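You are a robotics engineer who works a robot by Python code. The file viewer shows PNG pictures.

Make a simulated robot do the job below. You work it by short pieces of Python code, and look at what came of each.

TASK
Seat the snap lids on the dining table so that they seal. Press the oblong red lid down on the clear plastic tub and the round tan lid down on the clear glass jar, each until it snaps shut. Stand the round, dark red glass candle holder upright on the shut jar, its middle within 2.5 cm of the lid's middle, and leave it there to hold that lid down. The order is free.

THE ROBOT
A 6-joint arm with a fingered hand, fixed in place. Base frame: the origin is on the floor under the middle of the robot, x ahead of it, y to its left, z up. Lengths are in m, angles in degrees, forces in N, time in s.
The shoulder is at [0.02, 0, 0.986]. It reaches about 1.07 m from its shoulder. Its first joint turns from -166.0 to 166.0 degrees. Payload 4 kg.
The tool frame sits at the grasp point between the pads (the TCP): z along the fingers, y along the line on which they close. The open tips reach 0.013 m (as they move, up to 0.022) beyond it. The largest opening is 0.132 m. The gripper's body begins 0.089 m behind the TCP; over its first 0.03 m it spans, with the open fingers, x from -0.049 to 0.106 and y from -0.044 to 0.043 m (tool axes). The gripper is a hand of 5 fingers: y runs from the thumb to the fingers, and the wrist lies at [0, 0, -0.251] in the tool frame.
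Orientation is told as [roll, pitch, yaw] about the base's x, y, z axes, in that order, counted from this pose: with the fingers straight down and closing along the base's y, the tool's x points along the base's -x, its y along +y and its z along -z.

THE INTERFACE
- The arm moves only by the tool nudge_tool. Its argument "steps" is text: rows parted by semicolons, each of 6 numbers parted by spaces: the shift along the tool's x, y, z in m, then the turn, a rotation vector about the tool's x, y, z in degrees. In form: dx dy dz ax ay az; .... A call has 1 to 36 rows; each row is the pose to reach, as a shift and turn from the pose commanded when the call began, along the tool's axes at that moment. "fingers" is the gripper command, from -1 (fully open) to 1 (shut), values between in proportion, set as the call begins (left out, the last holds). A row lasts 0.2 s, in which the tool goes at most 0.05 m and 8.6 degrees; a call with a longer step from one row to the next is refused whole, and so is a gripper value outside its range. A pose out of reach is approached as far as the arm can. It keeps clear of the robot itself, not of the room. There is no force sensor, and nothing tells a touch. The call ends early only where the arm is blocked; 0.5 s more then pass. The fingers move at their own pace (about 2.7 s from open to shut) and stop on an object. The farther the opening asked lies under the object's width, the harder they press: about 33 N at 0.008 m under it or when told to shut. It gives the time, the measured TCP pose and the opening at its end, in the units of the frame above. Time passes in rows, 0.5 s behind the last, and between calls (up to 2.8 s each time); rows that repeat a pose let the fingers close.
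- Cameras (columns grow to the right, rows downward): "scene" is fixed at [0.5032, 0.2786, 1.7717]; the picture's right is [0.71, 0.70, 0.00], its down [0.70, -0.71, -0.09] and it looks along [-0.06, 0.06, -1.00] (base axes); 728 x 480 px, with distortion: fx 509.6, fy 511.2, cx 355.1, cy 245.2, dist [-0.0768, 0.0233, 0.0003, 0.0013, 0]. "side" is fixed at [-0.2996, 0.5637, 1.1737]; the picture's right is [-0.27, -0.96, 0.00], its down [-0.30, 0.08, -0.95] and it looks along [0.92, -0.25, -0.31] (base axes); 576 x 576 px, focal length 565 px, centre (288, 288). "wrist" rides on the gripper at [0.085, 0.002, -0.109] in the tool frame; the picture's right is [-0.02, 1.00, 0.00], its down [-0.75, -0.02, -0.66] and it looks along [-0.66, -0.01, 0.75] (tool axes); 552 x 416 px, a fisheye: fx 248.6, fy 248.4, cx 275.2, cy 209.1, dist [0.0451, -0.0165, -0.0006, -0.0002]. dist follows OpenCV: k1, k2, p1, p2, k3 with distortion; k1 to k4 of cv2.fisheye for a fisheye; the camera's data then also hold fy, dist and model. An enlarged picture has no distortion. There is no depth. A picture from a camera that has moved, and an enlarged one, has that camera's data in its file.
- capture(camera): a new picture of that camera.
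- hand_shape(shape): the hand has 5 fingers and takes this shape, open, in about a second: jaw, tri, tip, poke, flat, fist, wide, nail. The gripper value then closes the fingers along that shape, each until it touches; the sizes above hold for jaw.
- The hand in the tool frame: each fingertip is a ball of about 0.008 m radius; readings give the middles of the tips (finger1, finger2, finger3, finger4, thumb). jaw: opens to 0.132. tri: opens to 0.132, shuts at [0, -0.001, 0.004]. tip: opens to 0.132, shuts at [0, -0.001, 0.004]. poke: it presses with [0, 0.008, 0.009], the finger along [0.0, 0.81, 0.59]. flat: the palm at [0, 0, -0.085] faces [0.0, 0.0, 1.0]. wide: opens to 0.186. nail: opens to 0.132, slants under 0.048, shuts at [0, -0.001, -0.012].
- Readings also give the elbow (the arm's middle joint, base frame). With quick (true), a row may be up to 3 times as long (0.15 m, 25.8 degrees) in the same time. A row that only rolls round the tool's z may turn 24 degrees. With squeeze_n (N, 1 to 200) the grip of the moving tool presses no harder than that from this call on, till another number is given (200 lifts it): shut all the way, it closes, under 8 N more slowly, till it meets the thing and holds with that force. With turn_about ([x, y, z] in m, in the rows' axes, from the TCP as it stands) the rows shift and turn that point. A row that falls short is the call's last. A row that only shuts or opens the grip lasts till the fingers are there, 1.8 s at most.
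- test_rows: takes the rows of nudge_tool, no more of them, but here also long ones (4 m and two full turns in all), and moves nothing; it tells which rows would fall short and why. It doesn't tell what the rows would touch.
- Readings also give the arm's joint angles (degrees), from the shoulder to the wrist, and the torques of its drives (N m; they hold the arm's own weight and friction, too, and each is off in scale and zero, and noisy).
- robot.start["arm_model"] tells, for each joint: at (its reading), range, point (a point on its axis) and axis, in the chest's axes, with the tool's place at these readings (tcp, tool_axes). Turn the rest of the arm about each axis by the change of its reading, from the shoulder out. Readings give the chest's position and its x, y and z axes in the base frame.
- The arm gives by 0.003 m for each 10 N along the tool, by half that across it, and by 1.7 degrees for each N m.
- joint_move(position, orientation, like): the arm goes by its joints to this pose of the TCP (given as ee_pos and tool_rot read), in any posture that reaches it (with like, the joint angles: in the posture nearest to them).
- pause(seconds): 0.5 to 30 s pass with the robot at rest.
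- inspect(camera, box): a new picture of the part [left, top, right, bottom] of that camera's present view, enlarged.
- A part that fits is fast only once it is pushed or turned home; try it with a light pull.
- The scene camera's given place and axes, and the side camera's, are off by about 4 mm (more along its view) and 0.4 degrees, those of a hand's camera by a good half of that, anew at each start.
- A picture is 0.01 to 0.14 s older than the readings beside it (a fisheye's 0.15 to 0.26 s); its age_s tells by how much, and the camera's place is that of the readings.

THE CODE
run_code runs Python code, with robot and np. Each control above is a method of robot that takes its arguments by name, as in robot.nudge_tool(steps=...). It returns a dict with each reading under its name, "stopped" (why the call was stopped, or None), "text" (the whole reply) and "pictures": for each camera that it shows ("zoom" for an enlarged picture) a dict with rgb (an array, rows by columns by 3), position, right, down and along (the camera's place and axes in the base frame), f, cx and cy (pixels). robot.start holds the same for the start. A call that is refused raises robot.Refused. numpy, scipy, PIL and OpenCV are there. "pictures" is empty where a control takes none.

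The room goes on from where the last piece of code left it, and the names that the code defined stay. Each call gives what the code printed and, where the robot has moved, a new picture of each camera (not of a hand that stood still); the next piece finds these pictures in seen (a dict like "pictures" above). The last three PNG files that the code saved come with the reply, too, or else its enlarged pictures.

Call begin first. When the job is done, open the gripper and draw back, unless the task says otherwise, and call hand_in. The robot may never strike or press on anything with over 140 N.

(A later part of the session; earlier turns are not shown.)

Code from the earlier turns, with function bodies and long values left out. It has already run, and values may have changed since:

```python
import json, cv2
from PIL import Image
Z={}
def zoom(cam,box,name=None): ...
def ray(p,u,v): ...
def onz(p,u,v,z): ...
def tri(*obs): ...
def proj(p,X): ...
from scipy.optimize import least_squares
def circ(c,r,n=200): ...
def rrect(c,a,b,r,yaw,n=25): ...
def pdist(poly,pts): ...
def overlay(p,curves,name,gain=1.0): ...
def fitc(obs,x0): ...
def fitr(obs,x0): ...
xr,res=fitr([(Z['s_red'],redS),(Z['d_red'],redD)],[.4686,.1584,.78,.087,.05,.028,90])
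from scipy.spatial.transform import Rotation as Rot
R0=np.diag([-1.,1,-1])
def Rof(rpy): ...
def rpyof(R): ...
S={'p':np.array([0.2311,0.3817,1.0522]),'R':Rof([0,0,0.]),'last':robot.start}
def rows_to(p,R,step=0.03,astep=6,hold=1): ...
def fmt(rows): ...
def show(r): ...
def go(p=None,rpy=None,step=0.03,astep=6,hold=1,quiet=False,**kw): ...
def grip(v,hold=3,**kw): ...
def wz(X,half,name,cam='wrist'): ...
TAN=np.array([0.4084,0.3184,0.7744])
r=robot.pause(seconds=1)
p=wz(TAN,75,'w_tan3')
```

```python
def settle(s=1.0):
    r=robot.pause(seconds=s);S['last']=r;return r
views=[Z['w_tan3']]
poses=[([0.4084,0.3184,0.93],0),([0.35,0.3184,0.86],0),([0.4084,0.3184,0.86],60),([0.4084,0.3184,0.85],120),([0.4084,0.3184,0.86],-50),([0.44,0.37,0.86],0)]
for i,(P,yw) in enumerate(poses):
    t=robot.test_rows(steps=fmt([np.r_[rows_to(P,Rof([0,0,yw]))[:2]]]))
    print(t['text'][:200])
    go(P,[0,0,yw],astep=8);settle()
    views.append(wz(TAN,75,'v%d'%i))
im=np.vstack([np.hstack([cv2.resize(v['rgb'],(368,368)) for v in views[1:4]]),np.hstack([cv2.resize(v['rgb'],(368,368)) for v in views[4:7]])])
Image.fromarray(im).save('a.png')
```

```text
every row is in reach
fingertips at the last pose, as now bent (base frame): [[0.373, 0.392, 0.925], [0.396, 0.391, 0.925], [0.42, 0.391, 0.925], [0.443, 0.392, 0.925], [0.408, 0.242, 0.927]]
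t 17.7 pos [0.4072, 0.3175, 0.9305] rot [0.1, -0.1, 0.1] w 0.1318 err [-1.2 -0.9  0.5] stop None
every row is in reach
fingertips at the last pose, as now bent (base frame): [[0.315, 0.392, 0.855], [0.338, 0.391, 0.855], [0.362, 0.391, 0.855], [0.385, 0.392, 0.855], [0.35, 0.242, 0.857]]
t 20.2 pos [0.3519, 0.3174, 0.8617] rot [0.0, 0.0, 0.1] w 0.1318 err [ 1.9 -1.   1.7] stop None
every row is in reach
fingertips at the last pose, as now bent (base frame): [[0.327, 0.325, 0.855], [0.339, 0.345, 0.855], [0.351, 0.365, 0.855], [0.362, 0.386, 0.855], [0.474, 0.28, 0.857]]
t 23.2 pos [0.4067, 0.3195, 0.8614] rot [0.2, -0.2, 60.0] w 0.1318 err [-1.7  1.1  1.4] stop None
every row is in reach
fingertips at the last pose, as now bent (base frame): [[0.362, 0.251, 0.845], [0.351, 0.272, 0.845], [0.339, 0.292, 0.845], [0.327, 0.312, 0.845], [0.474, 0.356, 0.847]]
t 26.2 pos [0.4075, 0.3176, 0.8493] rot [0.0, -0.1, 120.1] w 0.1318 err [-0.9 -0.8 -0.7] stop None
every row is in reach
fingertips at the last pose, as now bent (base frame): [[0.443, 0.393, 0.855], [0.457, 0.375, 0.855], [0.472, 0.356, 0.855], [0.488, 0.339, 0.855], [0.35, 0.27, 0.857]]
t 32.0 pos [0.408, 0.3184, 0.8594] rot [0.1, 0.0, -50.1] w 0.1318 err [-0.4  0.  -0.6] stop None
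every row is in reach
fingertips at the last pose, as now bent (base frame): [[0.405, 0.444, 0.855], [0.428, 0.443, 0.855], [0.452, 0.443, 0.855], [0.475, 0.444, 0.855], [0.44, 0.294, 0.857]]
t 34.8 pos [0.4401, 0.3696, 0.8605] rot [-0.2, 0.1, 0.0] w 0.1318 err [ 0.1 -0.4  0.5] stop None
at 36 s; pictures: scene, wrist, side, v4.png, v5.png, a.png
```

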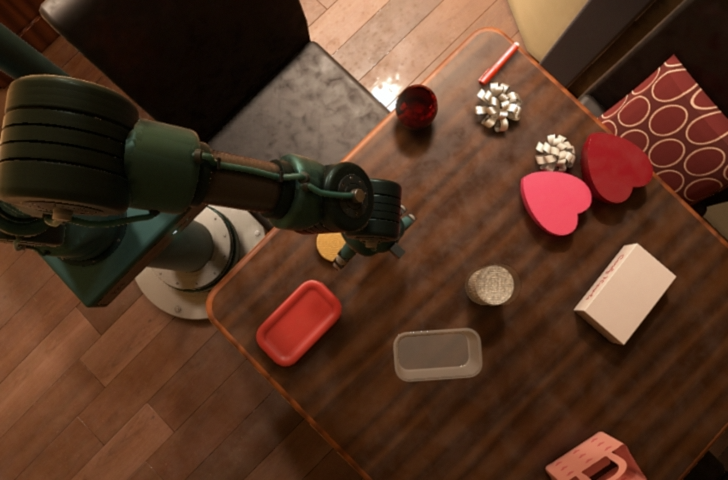

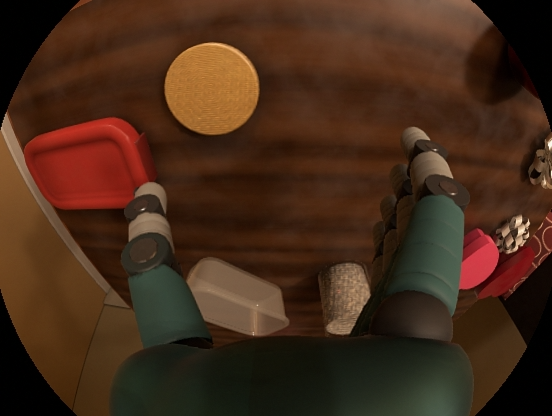

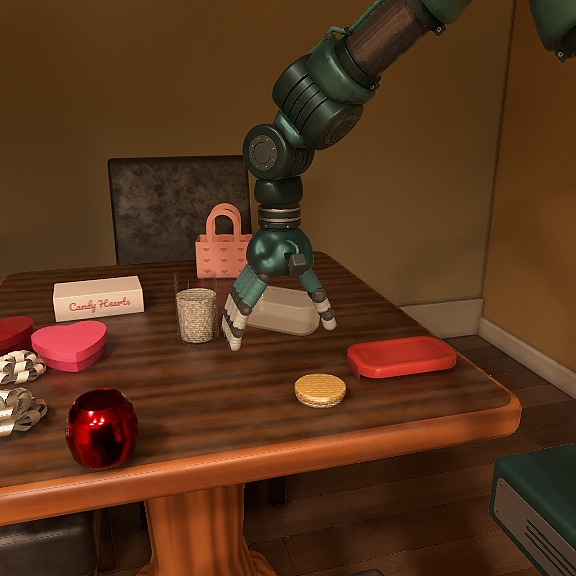

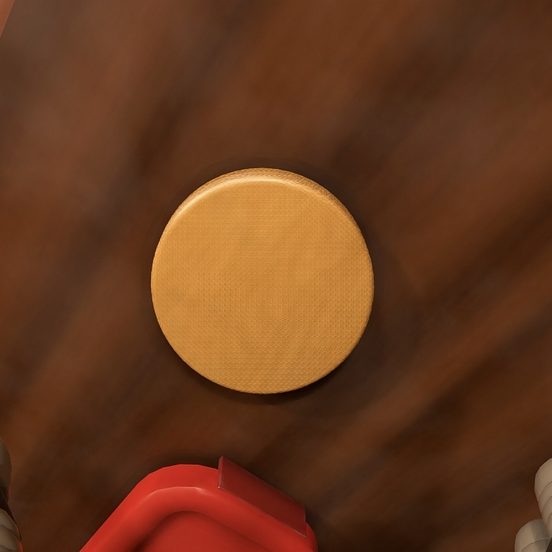

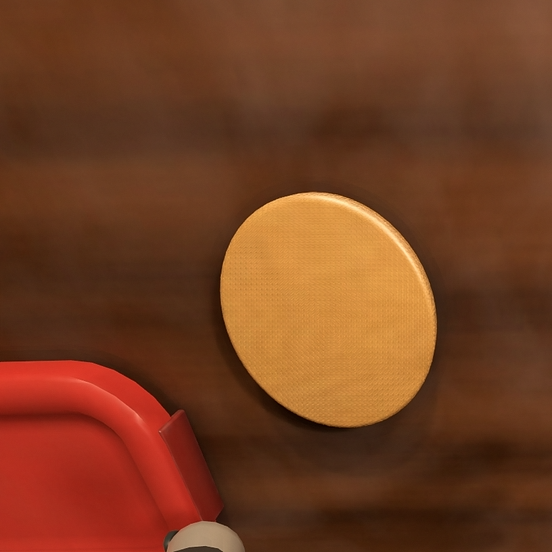

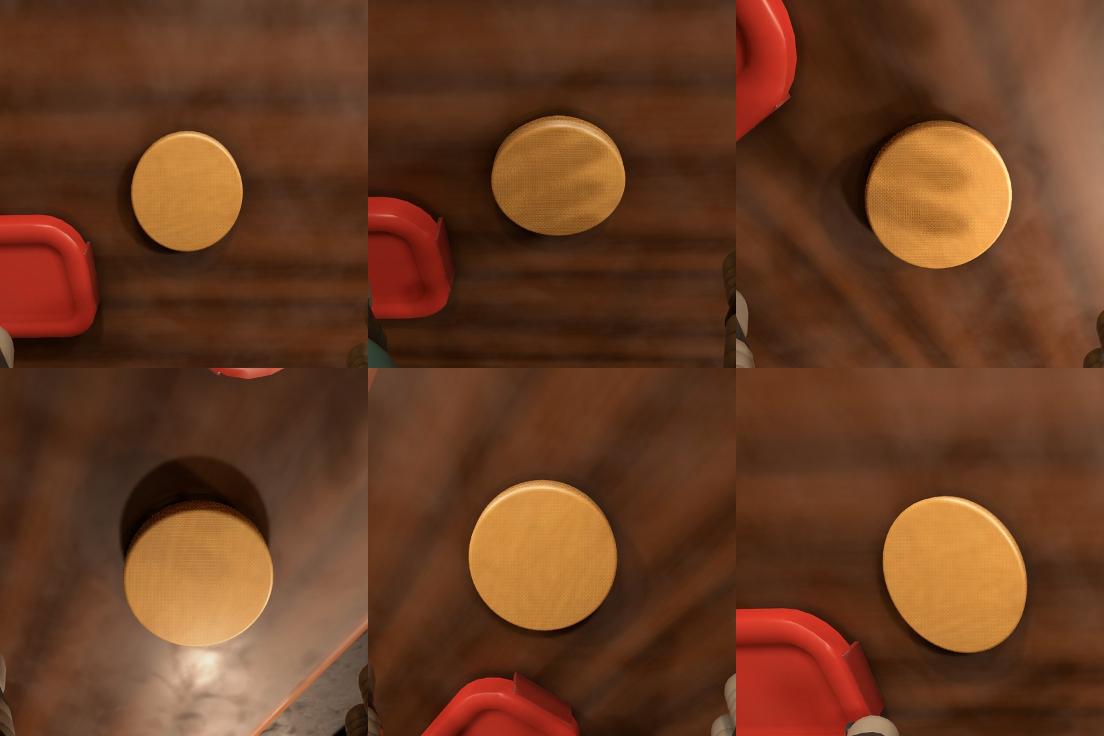

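```python
def tan_contour(p,thr=None):
    im=cv2.GaussianBlur(p['rgb'].astype(np.float32),(0,0),1.0)
    g=im[...,1]-im[...,2]*1.0   # yellowness
    gi=np.percentile(g,97); go_=np.median(g)
    t=go_+0.42*(gi-go_) if thr is None else thr
    m=(g>t).astype(np.uint8)
    m=cv2.morphologyEx(m,cv2.MORPH_CLOSE,np.ones((5,5),np.uint8))
    cs,_=cv2.findContours(m,cv2.RETR_EXTERNAL,cv2.CHAIN_APPROX_NONE)
    c=max(cs,key=cv2.contourArea)[:,0].astype(float)
    cen=c.mean(0); c=c+0.5*(c-cen)/np.linalg.norm(c-cen,axis=1)[:,None]
    return c[::max(1,len(c)//60)]
def corr(p,e):
    # e: dpos (cam axes, m), drot (cam axes, rad)
    A=np.stack([p['right'],p['down'],p['along']],1)
    U,_,Vt=np.linalg.svd(A);A=U@Vt
    q=dict(p);q['position']=np.array(p['position'])+A@e[:3]
    B=A@Rot.from_rotvec(e[3:]).as_matrix()
    q['right'],q['down'],q['along']=B.T
    return q
from scipy.spatial import ConvexHull
def hull(p,curves):
    uv=np.vstack([proj(p,c) for c in curves]);h=ConvexHull(uv).vertices
    return uv[np.r_[h,h[0]]]
def tanmodel(c,r,h):
    c=np.array(c)
    return [circ(c,r-0.0015,90),circ(c-[0,0,.0004],r-0.0005,90),circ(c-[0,0,.0015],r,90),circ(c-[0,0,h],r,90)]
C=[tan_contour(v) for v in views]
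C[4]=C[4][C[4][:,1]>C[4][:,1].mean()-30]
C[3]=C[3][(C[3][:,1]-C[3][:,1].mean())+(C[3][:,0]-C[3][:,0].mean())>-60]
def f(x):
    res=[pdist(hull(corr(v,x[5:11]),tanmodel(x[:3],x[3],x[4])),c) for v,c in zip(views,C)]
    return np.r_[np.concatenate(res)/3,x[5:8]/0.0025,x[8:11]/0.004]
s=least_squares(f,np.r_[TAN,.0378,.008,np.zeros(6)],x_scale=0.001,loss='soft_l1')
print(s.x, np.std(s.fun[:-6])*3)
J=s.jac;print(np.sqrt(np.diag(np.linalg.inv(J.T@J))))
EW=s.x[5:11];TANW=s.x[:5]
ims=[]
for v,c in zip(views,C):
    q=corr(v,EW);h=hull(q,tanmodel(s.x[:3],*s.x[3:5]));im=v['rgb'].copy()
    cv2.polylines(im,[np.round(h*16).astype(np.int32)],False,(0,255,0),1,cv2.LINE_AA,4)
    for u in c: cv2.circle(im,(int(round(u[0])),int(round(u[1]))),1,(0,0,255),-1)
    print(np.round(np.std(pdist(h,c)),2),end=' ')
    ims.append(im[100:460,100:460])
Image.fromarray(np.vstack([np.hstack(ims[:4]),np.hstack(ims[4:]+[ims[0]])])).save('a.png')
```

```text
[ 0.3999  0.3208  0.7836  0.0369  0.0098 -0.002  -0.0002 -0.0008 -0.0042
  0.002   0.02  ] 1.7089692194604815
[0.0002 0.0001 0.0027 0.0002 0.0009 0.0006 0.0018 0.002  0.0028 0.0026
 0.0027]
2.19 1.73 0.96 1.44 1.31 2.35 0.51
at 36 s; pictures: a.png
```

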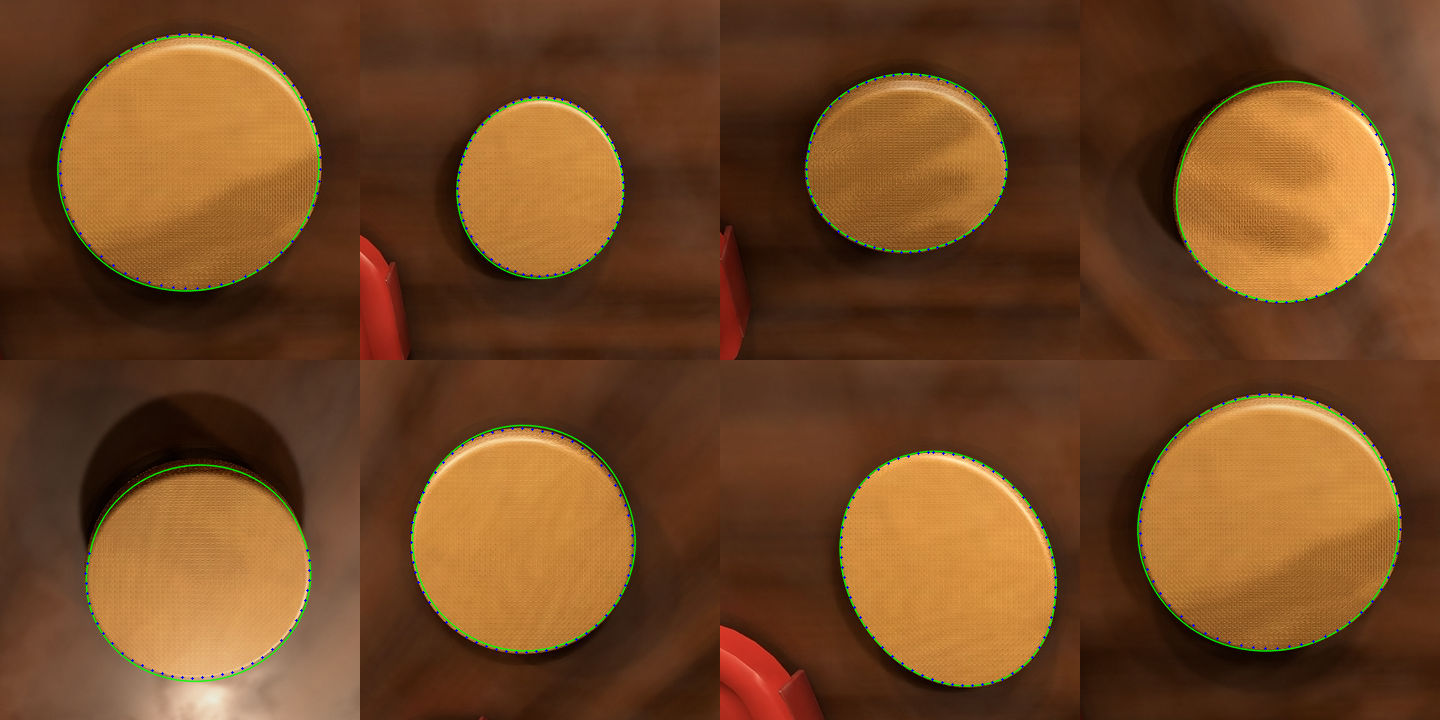

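```python
JAR=np.array([0.668,0.468,0.89]);TUB=np.array([0.686,0.306,0.826])
go([0.47,0.40,0.97],[0,0,0])
jv=[]
for i,(P,yw) in enumerate([([0.668,0.468,0.96],0),([0.60,0.468,0.95],0),([0.668,0.468,0.96],70),([0.668,0.468,0.96],-45)]):
    go(P,[0,0,yw],astep=8);settle()
    jv.append(wz(JAR-[0,0,.025],90,'j%d'%i))
Image.fromarray(np.vstack([np.hstack([v['rgb'] for v in jv[:2]]),np.hstack([v['rgb'] for v in jv[2:]])])).save('a.png')
```

```text
t 37.1 pos [0.4675, 0.3998, 0.9729] rot [0.0, 0.0, -0.2] w 0.1318 err [-2.5 -0.2  2.9] stop None
t 39.3 pos [0.654, 0.4627, 0.9599] rot [0.0, 0.0, -0.2] w 0.1318 err [-14.   -5.3  -0.1] stop None
t 41.8 pos [0.5857, 0.4627, 0.9483] rot [0.0, 0.0, -0.2] w 0.1318 err [-14.3  -5.3  -1.7] stop None
t 45.1 pos [0.653, 0.4641, 0.9597] rot [0.0, -0.2, 70.0] w 0.1318 err [-15.   -3.9  -0.3] stop None
t 49.7 pos [0.6523, 0.4639, 0.9584] rot [0.0, -0.3, -44.9] w 0.1318 err [-15.7  -4.1  -1.6] stop None
at 51 s; pictures: scene, wrist, side, j2.png, j3.png, a.png
```

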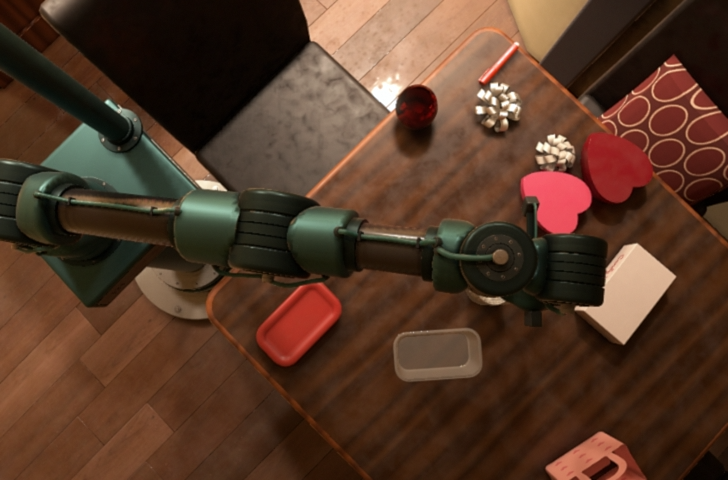

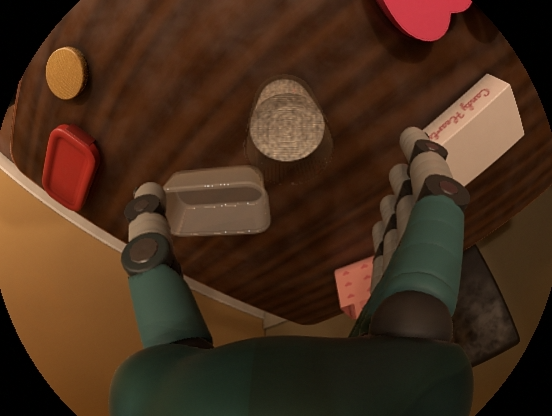

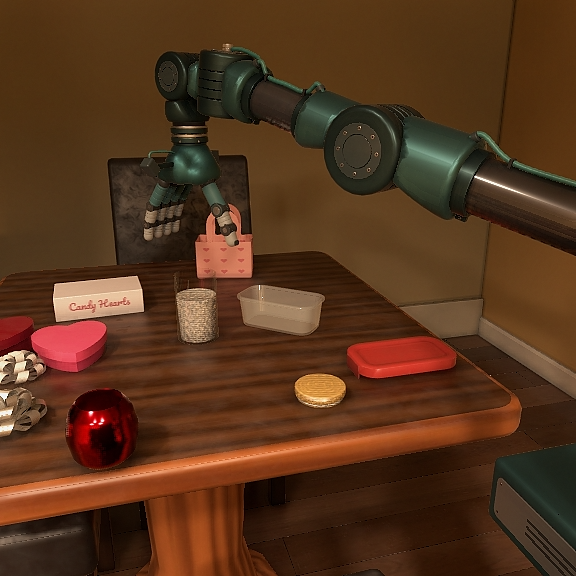

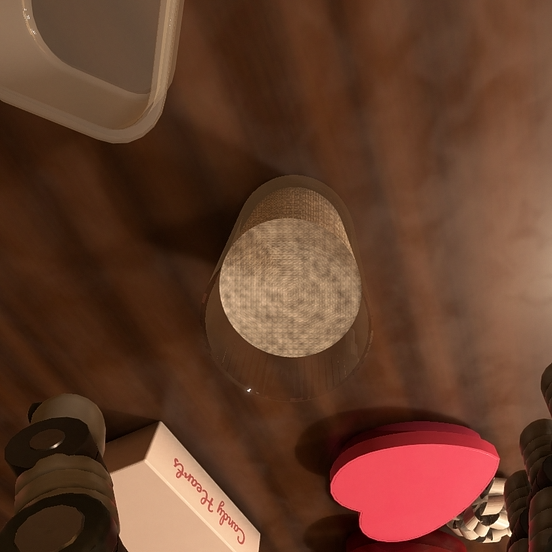

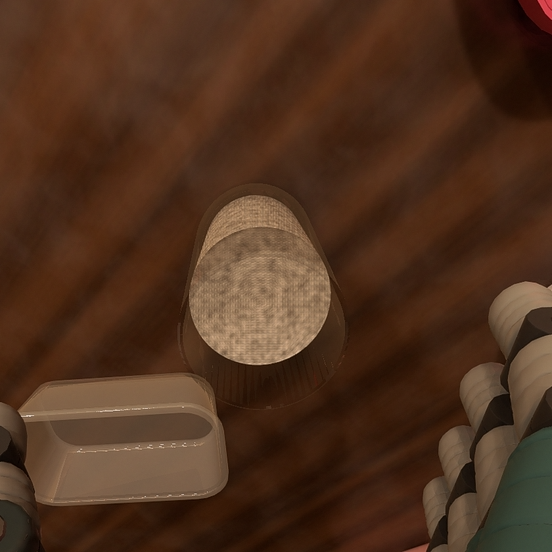

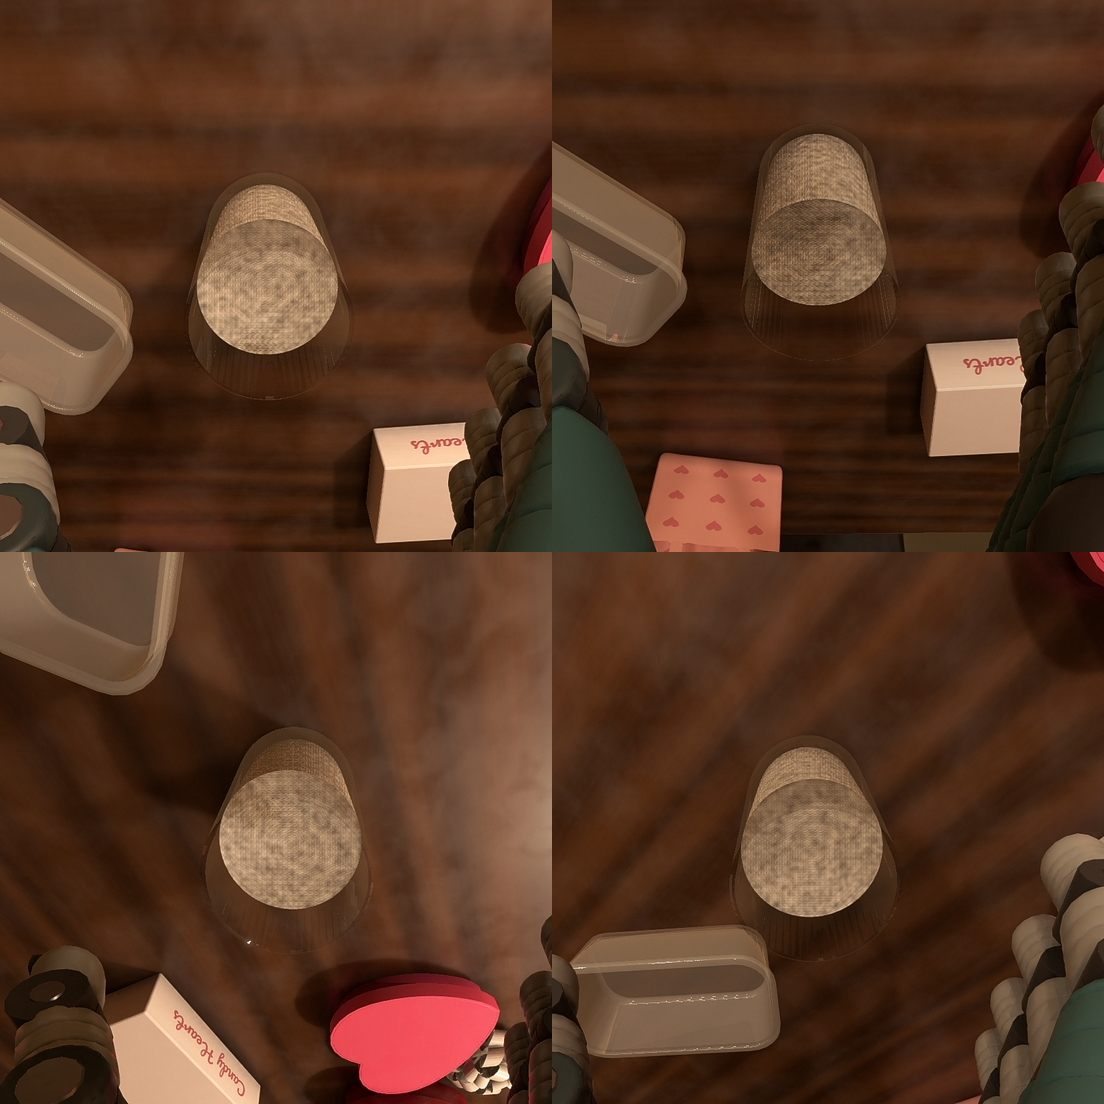

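```python
def resync():
    r=S['last'];S['p']=np.array(r['ee_pos'],float);S['R']=Rof(r['tool_rot'])
resync()
tv=[]
for i,(P,yw) in enumerate([([0.66,0.306,0.95],-42),([0.686,0.306,0.90],-42),([0.686,0.306,0.90],48)]):
    go(P,[0,0,yw],astep=8);settle()
    tv.append(wz(TUB-[0,0,.01],125,'t%d'%i))
Image.fromarray(np.hstack([v['rgb'] for v in tv])).save('a.png')
print(S['last']['text'])
```

```text
t 52.3 pos [0.6618, 0.3078, 0.9501] rot [0.0, 0.2, -42.2] w 0.1318 err [1.8 1.8 0.1] stop None
t 54.1 pos [0.6848, 0.3057, 0.8992] rot [-0.2, 0.3, -42.2] w 0.1318 err [-1.2 -0.3 -0.8] stop None
t 58.2 pos [0.6867, 0.3059, 0.9014] rot [0.1, 0.2, 47.8] w 0.1318 err [ 0.7 -0.1  1.4] stop None
t: 59.2
ee_pos: [0.6867, 0.3058, 0.9015]
tool_rot: [0.1, 0.2, 47.8]
width: 0.1318
shape: jaw
fingertips: [[0.0353, 0.0736, 0.0047], [0.0118, 0.0725, 0.0055], [-0.0119, 0.0734, 0.0053], [-0.0357, 0.0736, 0.0038], [-0.0005, -0.0755, 0.0033]]
joint angles: [-24.5, 52.2, 0.0, 57.1, -0.2, 70.9, -113.0]
joint torques: [0.36, -33.77, 1.04, -9.11, -0.01, 0.08, 0.15]
elbow: [0.3682, 0.1607, 1.2314]
chest position: [0.0003, 0.0009, 0.9851]
chest axes: [[1.0, 0.0, 0.0], [0.0, 1.0, 0.0], [0.0, 0.0, 1.0]]
at 59 s; pictures: scene, wrist, side, t1.png, t2.png, a.png
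```

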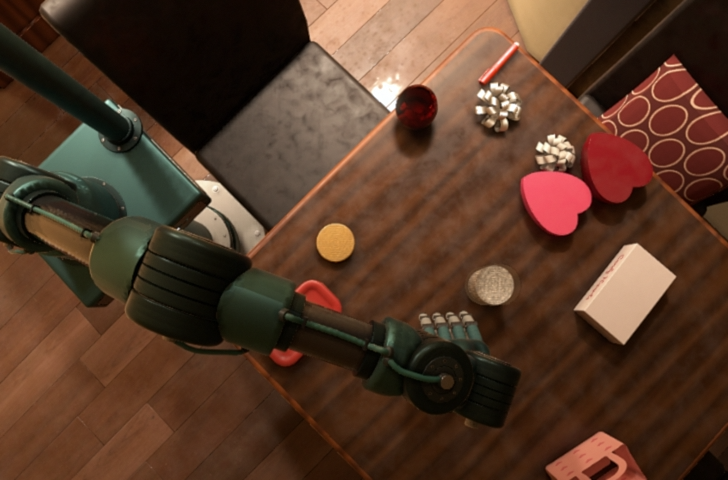

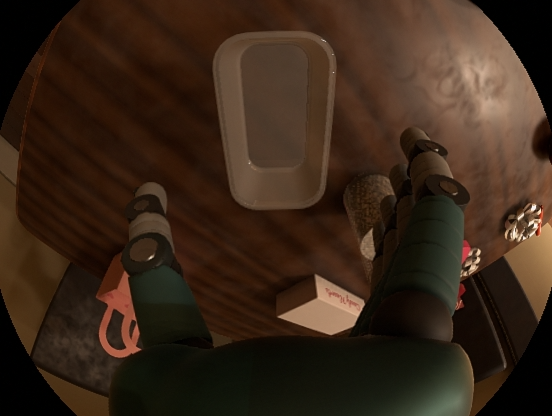

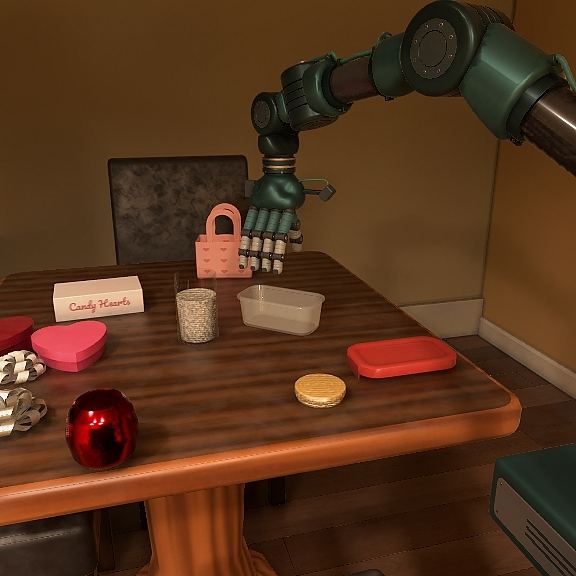

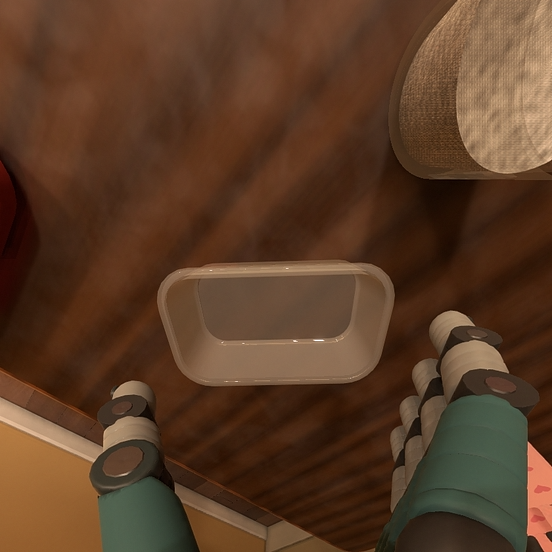

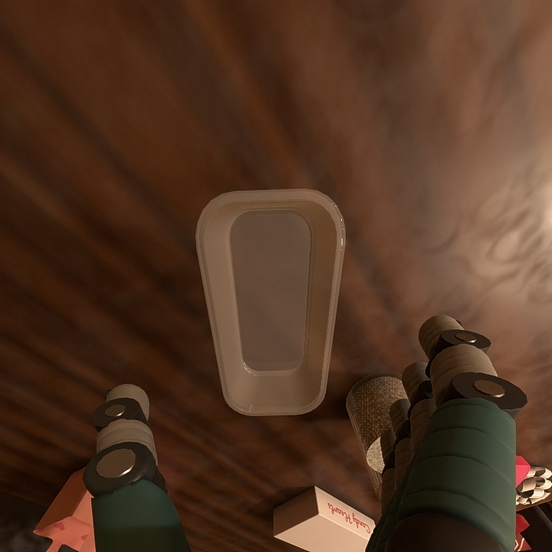

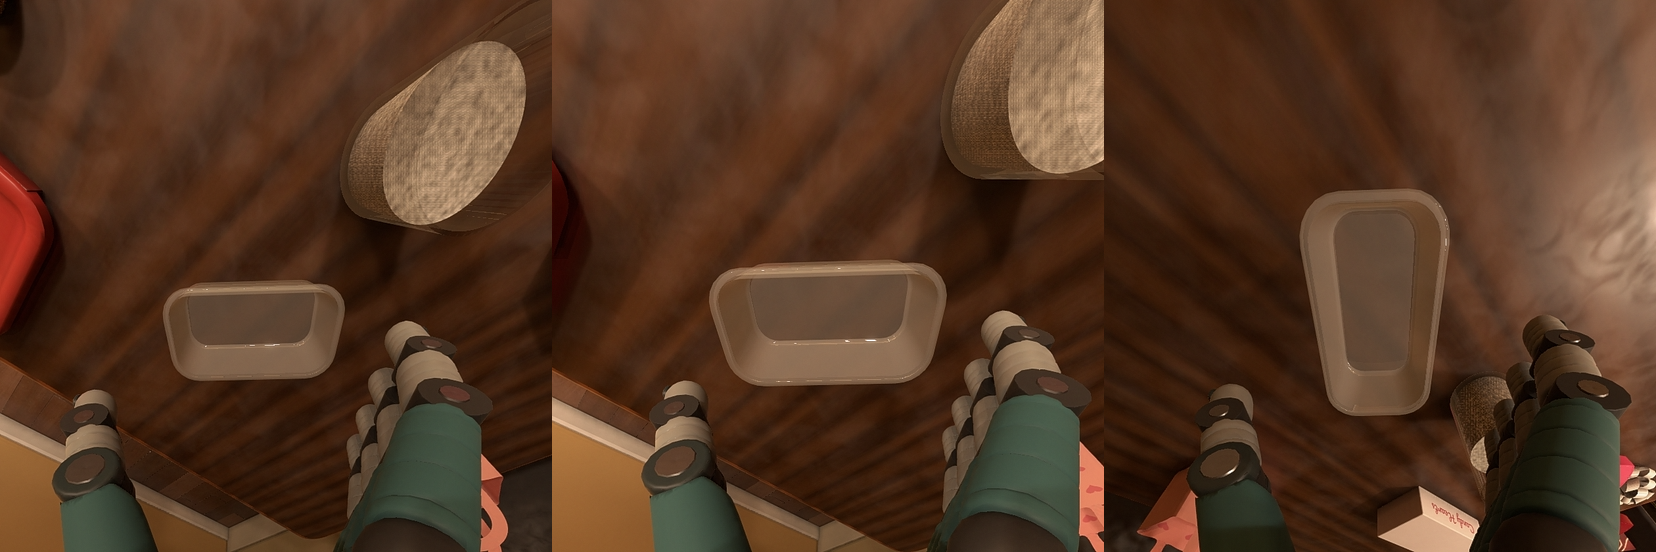

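```python
RED=np.array([0.460,0.162,0.792])
go([0.686,0.306,0.87],[0,0,48]);settle();tv.append(wz(TUB-[0,0,.01],125,'t3'))
go([0.66,0.29,0.92],[0,0,48])
rv=[]
for i,(P,rp) in enumerate([([0.46,0.162,0.87],[0,0,90]),([0.46,0.162,0.87],[0,0,0]),([0.44,0.162,0.87],[0,-25,0])]):
    go(P,rp,astep=8);settle()
    rv.append(wz(RED,125,'r%d'%i))
go([0.40,0.32,0.87],[0,-25,0]);settle();views.append(wz(TANW[:3],75,'v6'))
go([0.40,0.32,0.87],[0,20,0]);settle();views.append(wz(TANW[:3],75,'v7'))
Image.fromarray(np.vstack([np.hstack([v['rgb'] for v in rv]),np.hstack([v['rgb'] for v in [tv[-1]]+views[-2:]])])).save('a.png')
```

```text
t 60.2 pos [0.6871, 0.3052, 0.8711] rot [0.1, 0.2, 47.8] w 0.1318 err [ 1.1 -0.8  1.1] stop None
t 62.1 pos [0.659, 0.2878, 0.9219] rot [0.1, 0.1, 47.8] w 0.1318 err [-1.  -2.2  1.9] stop None
t 64.3 pos [0.4593, 0.1619, 0.8735] rot [0.1, 0.1, 90.1] w 0.1318 err [-0.7 -0.1  3.5] stop None
t 68.1 pos [0.4608, 0.1616, 0.8709] rot [0.0, 0.1, -0.5] w 0.1318 err [ 0.8 -0.4  0.9] stop None
t 70.3 pos [0.441, 0.1624, 0.8724] rot [-0.1, -25.1, -0.3] w 0.1318 err [1.  0.4 2.4] stop None
t 72.9 pos [0.4025, 0.3194, 0.8745] rot [-0.3, -24.9, -0.3] w 0.1318 err [ 2.5 -0.6  4.5] stop None
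t 76.0 pos [0.4015, 0.3212, 0.8723] rot [0.0, 20.0, -0.1] w 0.1318 err [1.5 1.2 2.3] stop None
at 77 s; pictures: scene, wrist, side, v6.png, v7.png, a.png
```

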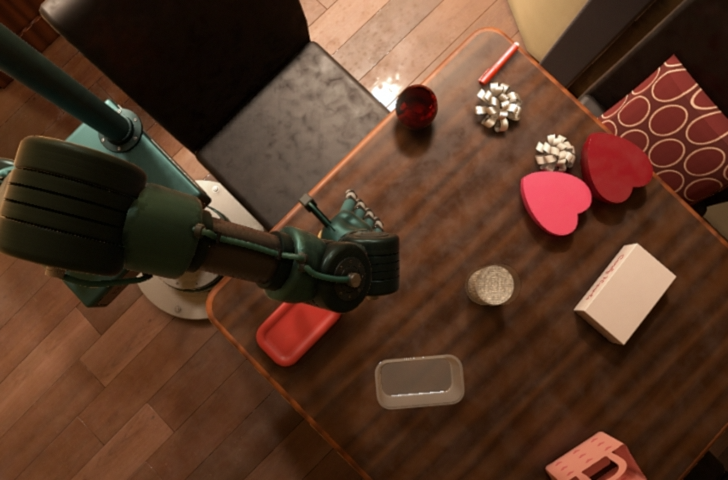

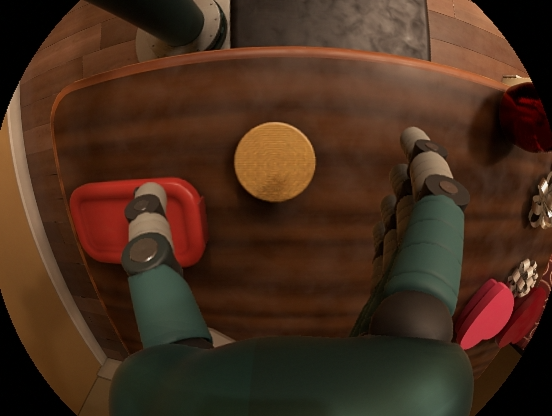

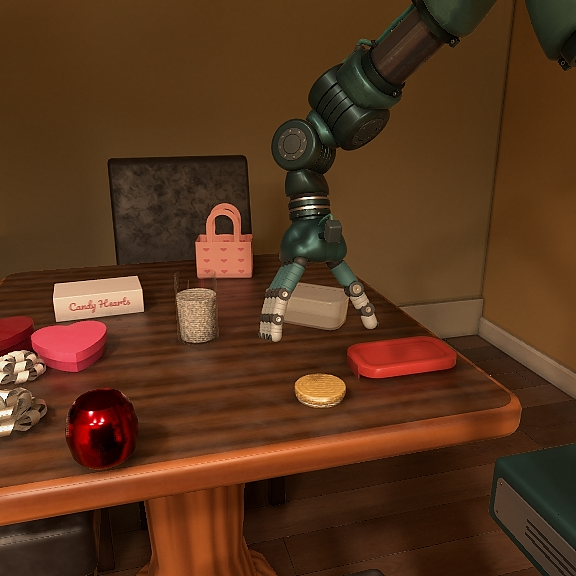

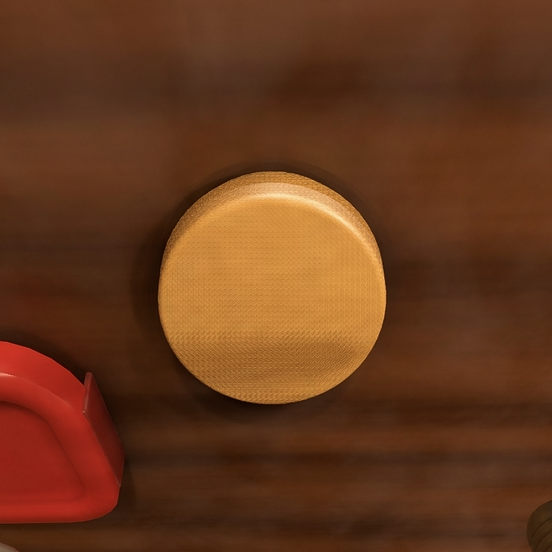

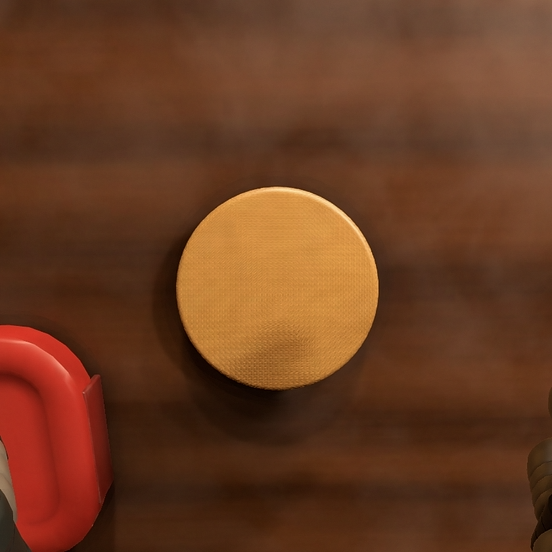

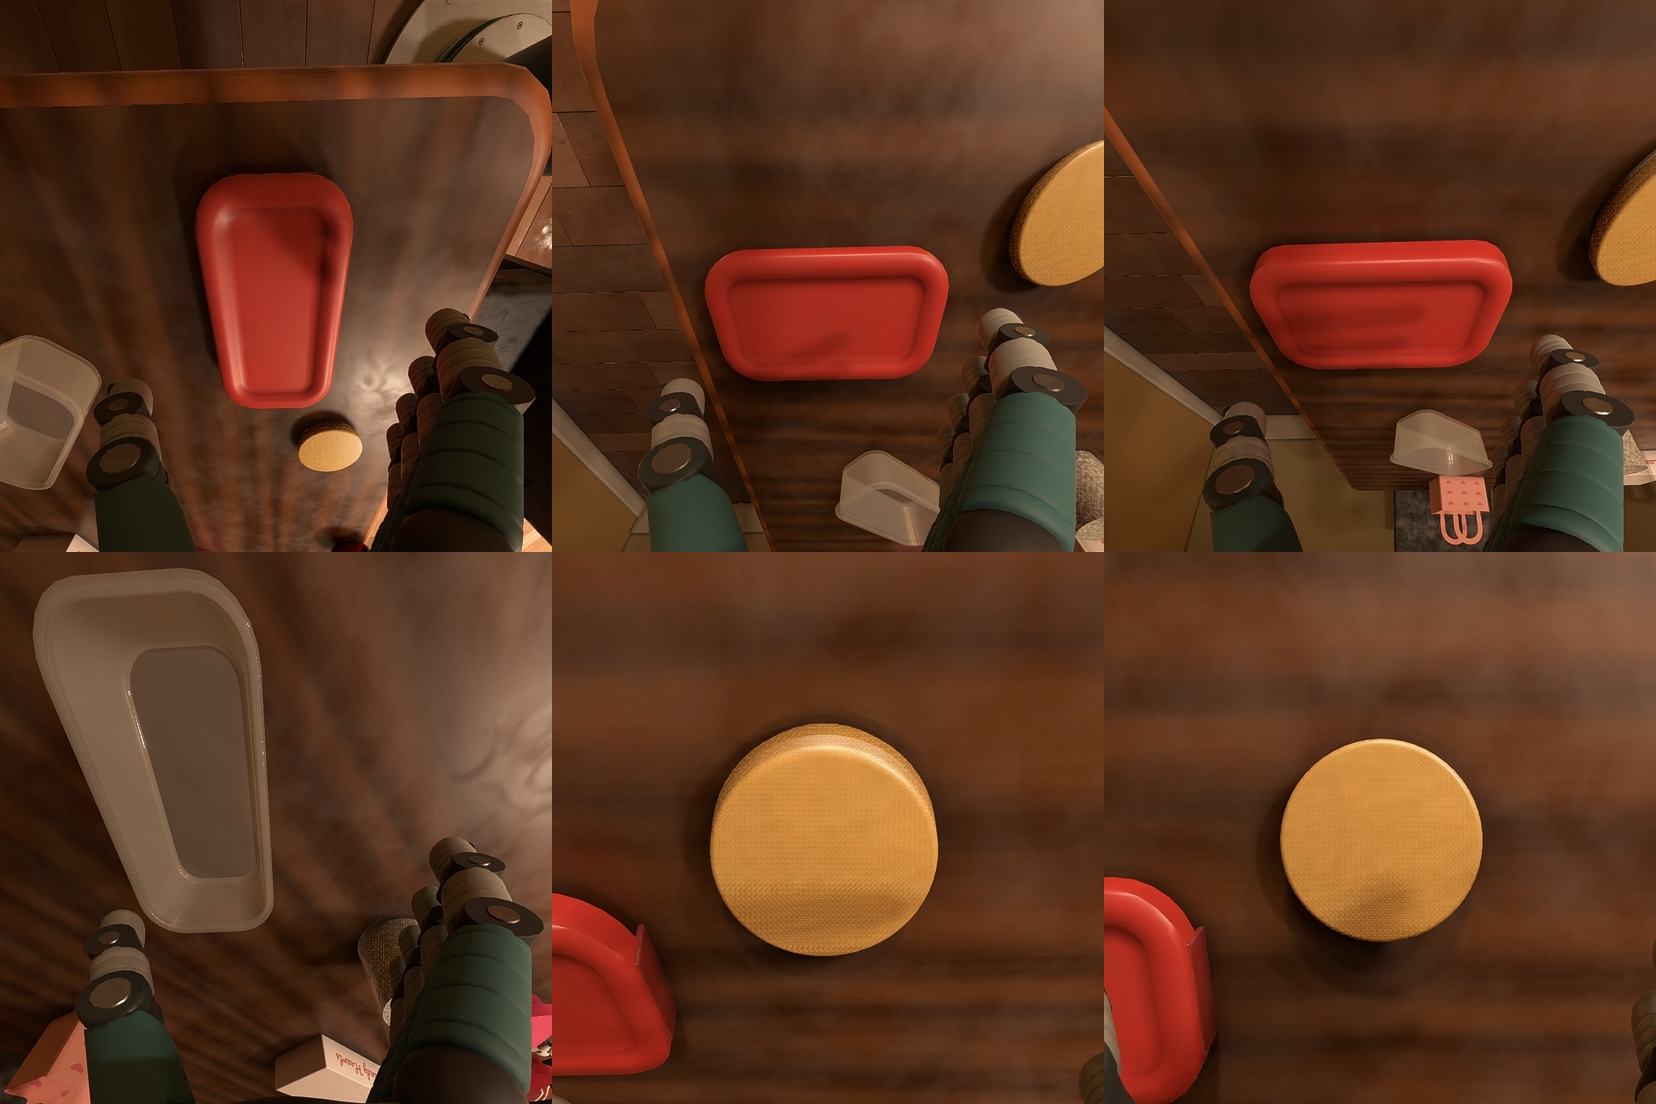

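```python
go([0.36,0.40,0.95],[0,0,0]);settle(2)
p=zoom('scene',[360,342,480,422],'s_tub3')
p=zoom('side',[255,258,355,358],'d_tub3')
p=zoom('scene',[452,245,532,325],'s_jar3')
print(np.abs(Z['s_jar3']['rgb'].astype(float)-Z['s_jar']['rgb']).mean())
```

```text
t 78.2 pos [0.361, 0.4016, 0.9517] rot [-0.1, 0.2, -0.3] w 0.1318 err [1.  1.6 1.7] stop None
1.4302853548678183
at 80 s; pictures: scene, wrist, side, s_tub3.png, d_tub3.png, s_jar3.png
```

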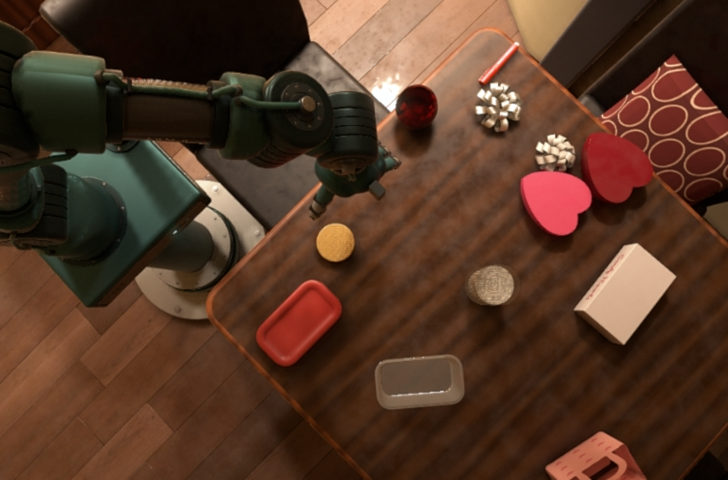

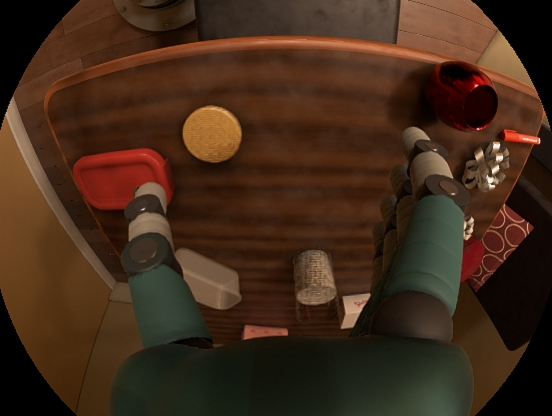

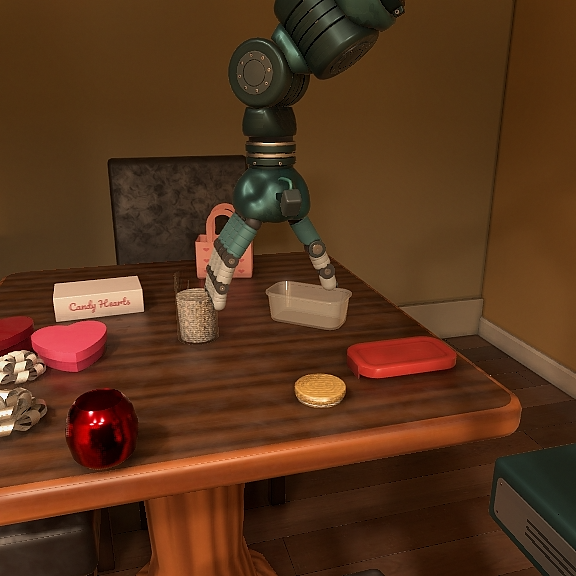

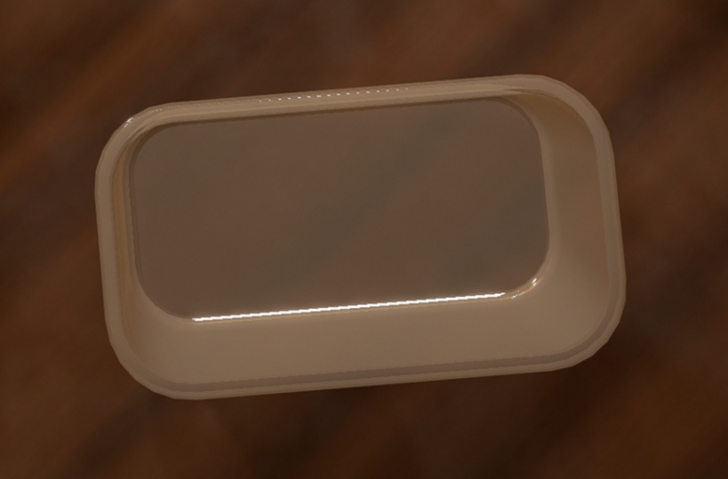

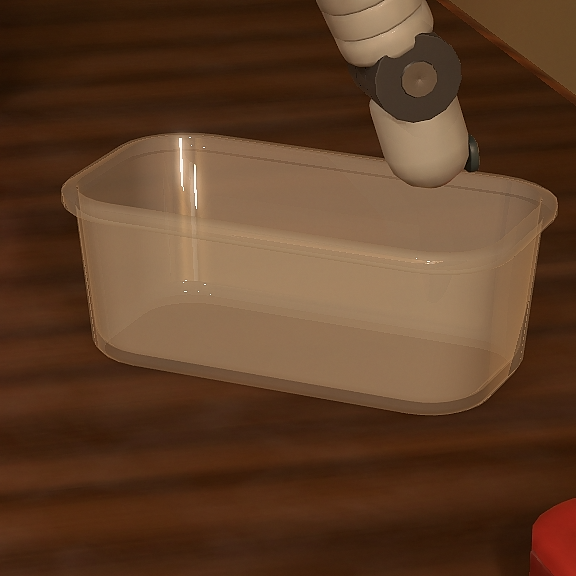

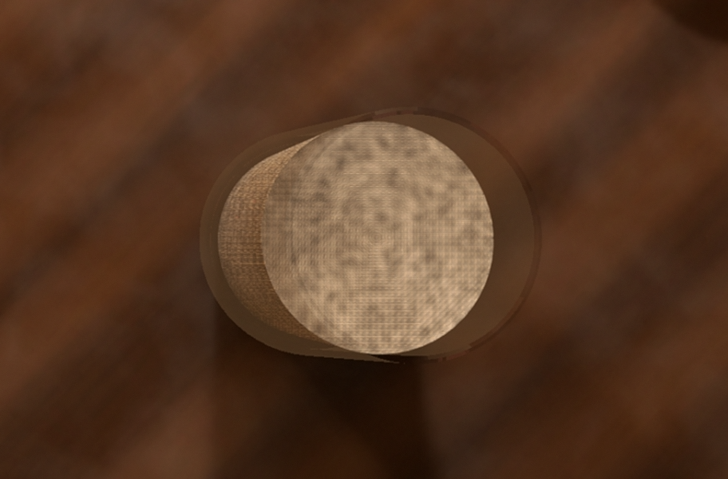

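```python
def snap(p,poly,k=6,n=50,chan=(0.3,0.5,0.8),sig=1.0,minq=0.0,keep=None):
    im=cv2.GaussianBlur(p['rgb'].astype(np.float32),(0,0),sig)
    g=im@np.array(chan,np.float32)
    L=np.r_[0,np.cumsum(np.linalg.norm(np.diff(poly,axis=0),axis=1))]
    s=np.linspace(0,L[-1],n,endpoint=False)
    at=lambda s:np.stack([np.interp(s%L[-1],L,poly[:,0]),np.interp(s%L[-1],L,poly[:,1])],1)
    P=at(s);T=at(s+2)-at(s-2);T/=np.linalg.norm(T,axis=1)[:,None];N=np.c_[T[:,1],-T[:,0]]
    if ((P-P.mean(0))*N).sum()<0:N=-N
    ts=np.arange(-k,k+.01,.25);out=[];Q=[]
    H,W=g.shape
    for q,nn,tt in zip(P,N,T):
        if not(k+3<q[0]<W-k-3 and k+3<q[1]<H-k-3):continue
        if keep is not None and not keep(q,nn):continue
        v=0
        for o in(-2,-1,0,1,2):
            xy=(q+o*tt+ts[:,None]*nn).astype(np.float32)
            v=v+cv2.remap(g,xy[None,:,0],xy[None,:,1],cv2.INTER_LINEAR)[0]/5
        d=-(v[4:]-v[:-4]);i=d.argmax()
        if d[i]>minq and 0<i<len(d)-1: out.append(q+ts[i+2]*nn);Q.append(d[i])
    return np.array(out)
def fillmodel(x): return [circ([x[0],x[1],x[2]],x[3],90),circ([x[0],x[1],x[4]],x[5],90)]
def tubmodel(x,sh): # x: cx,cy,yaw ; sh: ztop,a,b,r,h
    return [rrect([x[0],x[1],sh[0]],sh[1]-.001,sh[2]-.001,sh[3]-.001,x[2],12),rrect([x[0],x[1],sh[0]-.001],sh[1],sh[2],sh[3],x[2],12),rrect([x[0],x[1],sh[0]-sh[4]],sh[1],sh[2],sh[3],x[2],12)]
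def redmodel(x,sh):
    return [rrect([x[0],x[1],sh[0]],sh[1]-.005,sh[2]-.005,sh[3]-.005,x[2],12),rrect([x[0],x[1],sh[0]-.001],sh[1]-.0015,sh[2]-.0015,sh[3]-.0015,x[2],12),rrect([x[0],x[1],sh[0]-.004],sh[1],sh[2],sh[3],x[2],12),rrect([x[0],x[1],sh[0]-sh[4]],sh[1],sh[2],sh[3],x[2],12)]
def autofit(p,model,chan,k=14,**kw):
    poly=hull(p,model)
    for kk in (k,max(4,k//2),3):
        pts=snap(p,poly,kk,chan=chan,**kw)
        c=poly.mean(0)
        fn=lambda a:(poly-c)@np.array([[1+a[2],a[3]],[a[4],1+a[5]]])+c+a[:2]
        s=least_squares(lambda a:np.r_[pdist(fn(a),pts),a[2:]*30],np.zeros(6),loss='cauchy',x_scale=[1,1,.01,.01,.01,.01])
        poly=fn(s.x)
    pts=snap(p,poly,3,chan=chan,**kw)
    return pts[np.abs(pdist(poly,pts))<2.0]
OBS=[] # (cam, pic, obj, pts)
d=np.array([-.0085,.0024,.008])
E0=np.r_[EW[:5],0.01]
for v in views: OBS.append(['w',v,'tan',autofit(corr(v,EW),tanmodel(TANW[:3],*TANW[3:]),(0.3,1,-1),k=8,minq=3)])
for nm,cam in(('s_tan','s'),('d_tan','d')):
    OBS.append([cam,Z[nm],'tan',autofit(Z[nm],tanmodel(TAN+[0,0,.001],.0378,.0098),(0.3,1,-1),minq=3,keep=(lambda q,n:n[1]<0.3) if cam=='d' else None)])
F0=np.array([.6764,.4662,.841,.0356,.762,.033])
for v in jv+tv[:1]: OBS.append(['w',v,'fill',autofit(corr(v,E0),fillmodel(F0+[d[0],d[1],d[2],0,d[2],0]),(0.3,.5,.8),minq=5)])
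for nm,cam in(('s_jar','s'),('d_jar','d')): OBS.append([cam,Z[nm],'fill',autofit(Z[nm],fillmodel(F0),(0.3,.5,.8),minq=5)])
TS=np.array([.819,.0815,.0456,.0262,.005]);T0=np.array([.6938,.3035,48.2])
for v in tv[:3]: OBS.append(['w',v,'tub0',autofit(corr(v,E0),tubmodel(T0+[d[0],d[1],0],TS+[d[2],0,0,0,0]),(0.1,.5,.8),k=10,minq=3,keep=(lambda q,n:n[1]>-0.6) if v is not tv[2] else None)])
OBS.append(['s',Z['s_tub2'],'tub0',autofit(Z['s_tub2'],tubmodel(T0,TS),(0.1,.5,.8),k=8,minq=3)])
OBS.append(['d',Z['d_tub2'],'tub0',autofit(Z['d_tub2'],tubmodel(T0,TS),(0.1,.5,.8),k=8,minq=3,keep=lambda q,n:n[1]<0.2)])
c1=onz(Z['s_tub3'],360,237,.8184);T1=np.array([c1[0],c1[1],49.2]);print(T1)
OBS.append(['s',Z['s_tub3'],'tub1',autofit(Z['s_tub3'],tubmodel(T1,TS),(0.1,.5,.8),k=8,minq=3)])
OBS.append(['d',Z['d_tub3'],'tub1',autofit(Z['d_tub3'],tubmodel(T1,TS),(0.1,.5,.8),k=8,minq=3,keep=lambda q,n:n[1]<0.2 and not 370<q[0]<490)])
RS=np.array([.785,.085,.049,.029,.017]);RD0=np.array([.4681,.1595,90])
for v in rv: OBS.append(['w',v,'red',autofit(corr(v,E0),redmodel(RD0+[d[0],d[1],0],RS+[d[2],0,0,0,0]),(1,-1.2,0),k=10,minq=3)])
for nm,cam in(('s_red','s'),('d_red','d')): OBS.append([cam,Z[nm],'red',autofit(Z[nm],redmodel(RD0,RS),(1,-1.2,0),k=8,minq=3)])
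def sheet(OBS,name,fn=None):
    ims=[]
    for i,(cam,p,o,pts) in enumerate(OBS):
        im=p['rgb'].copy()
        if fn: cv2.polylines(im,[np.round(fn(i)*16).astype(np.int32)],False,(0,255,0),1,cv2.LINE_AA,4)
        for u in pts: cv2.circle(im,(int(round(u[0])),int(round(u[1]))),2,(0,120,255),-1)
        c=(pts.max(0)+pts.min(0))/2;h=max(pts.max(0)-pts.min(0))/2+25
        M=np.array([[140/h,0,140-c[0]*140/h],[0,140/h,140-c[1]*140/h]])
        ims.append(cv2.warpAffine(im,M,(280,280)))
    while len(ims)%6: ims.append(ims[0]*0)
    Image.fromarray(np.vstack([np.hstack(ims[i:i+6]) for i in range(0,len(ims),6)])).save(name+'.png')
sheet(OBS,'a');print([len(o[3]) for o in OBS])
```

```text
[ 0.7047  0.244  49.2   ]
[50, 50, 50, 50, 49, 50, 50, 50, 50, 44, 28, 50, 47, 45, 50, 46, 42, 46, 32, 31, 50, 50, 26, 50, 20, 50, 50, 50, 50, 46]
at 80 s; pictures: a.png
```

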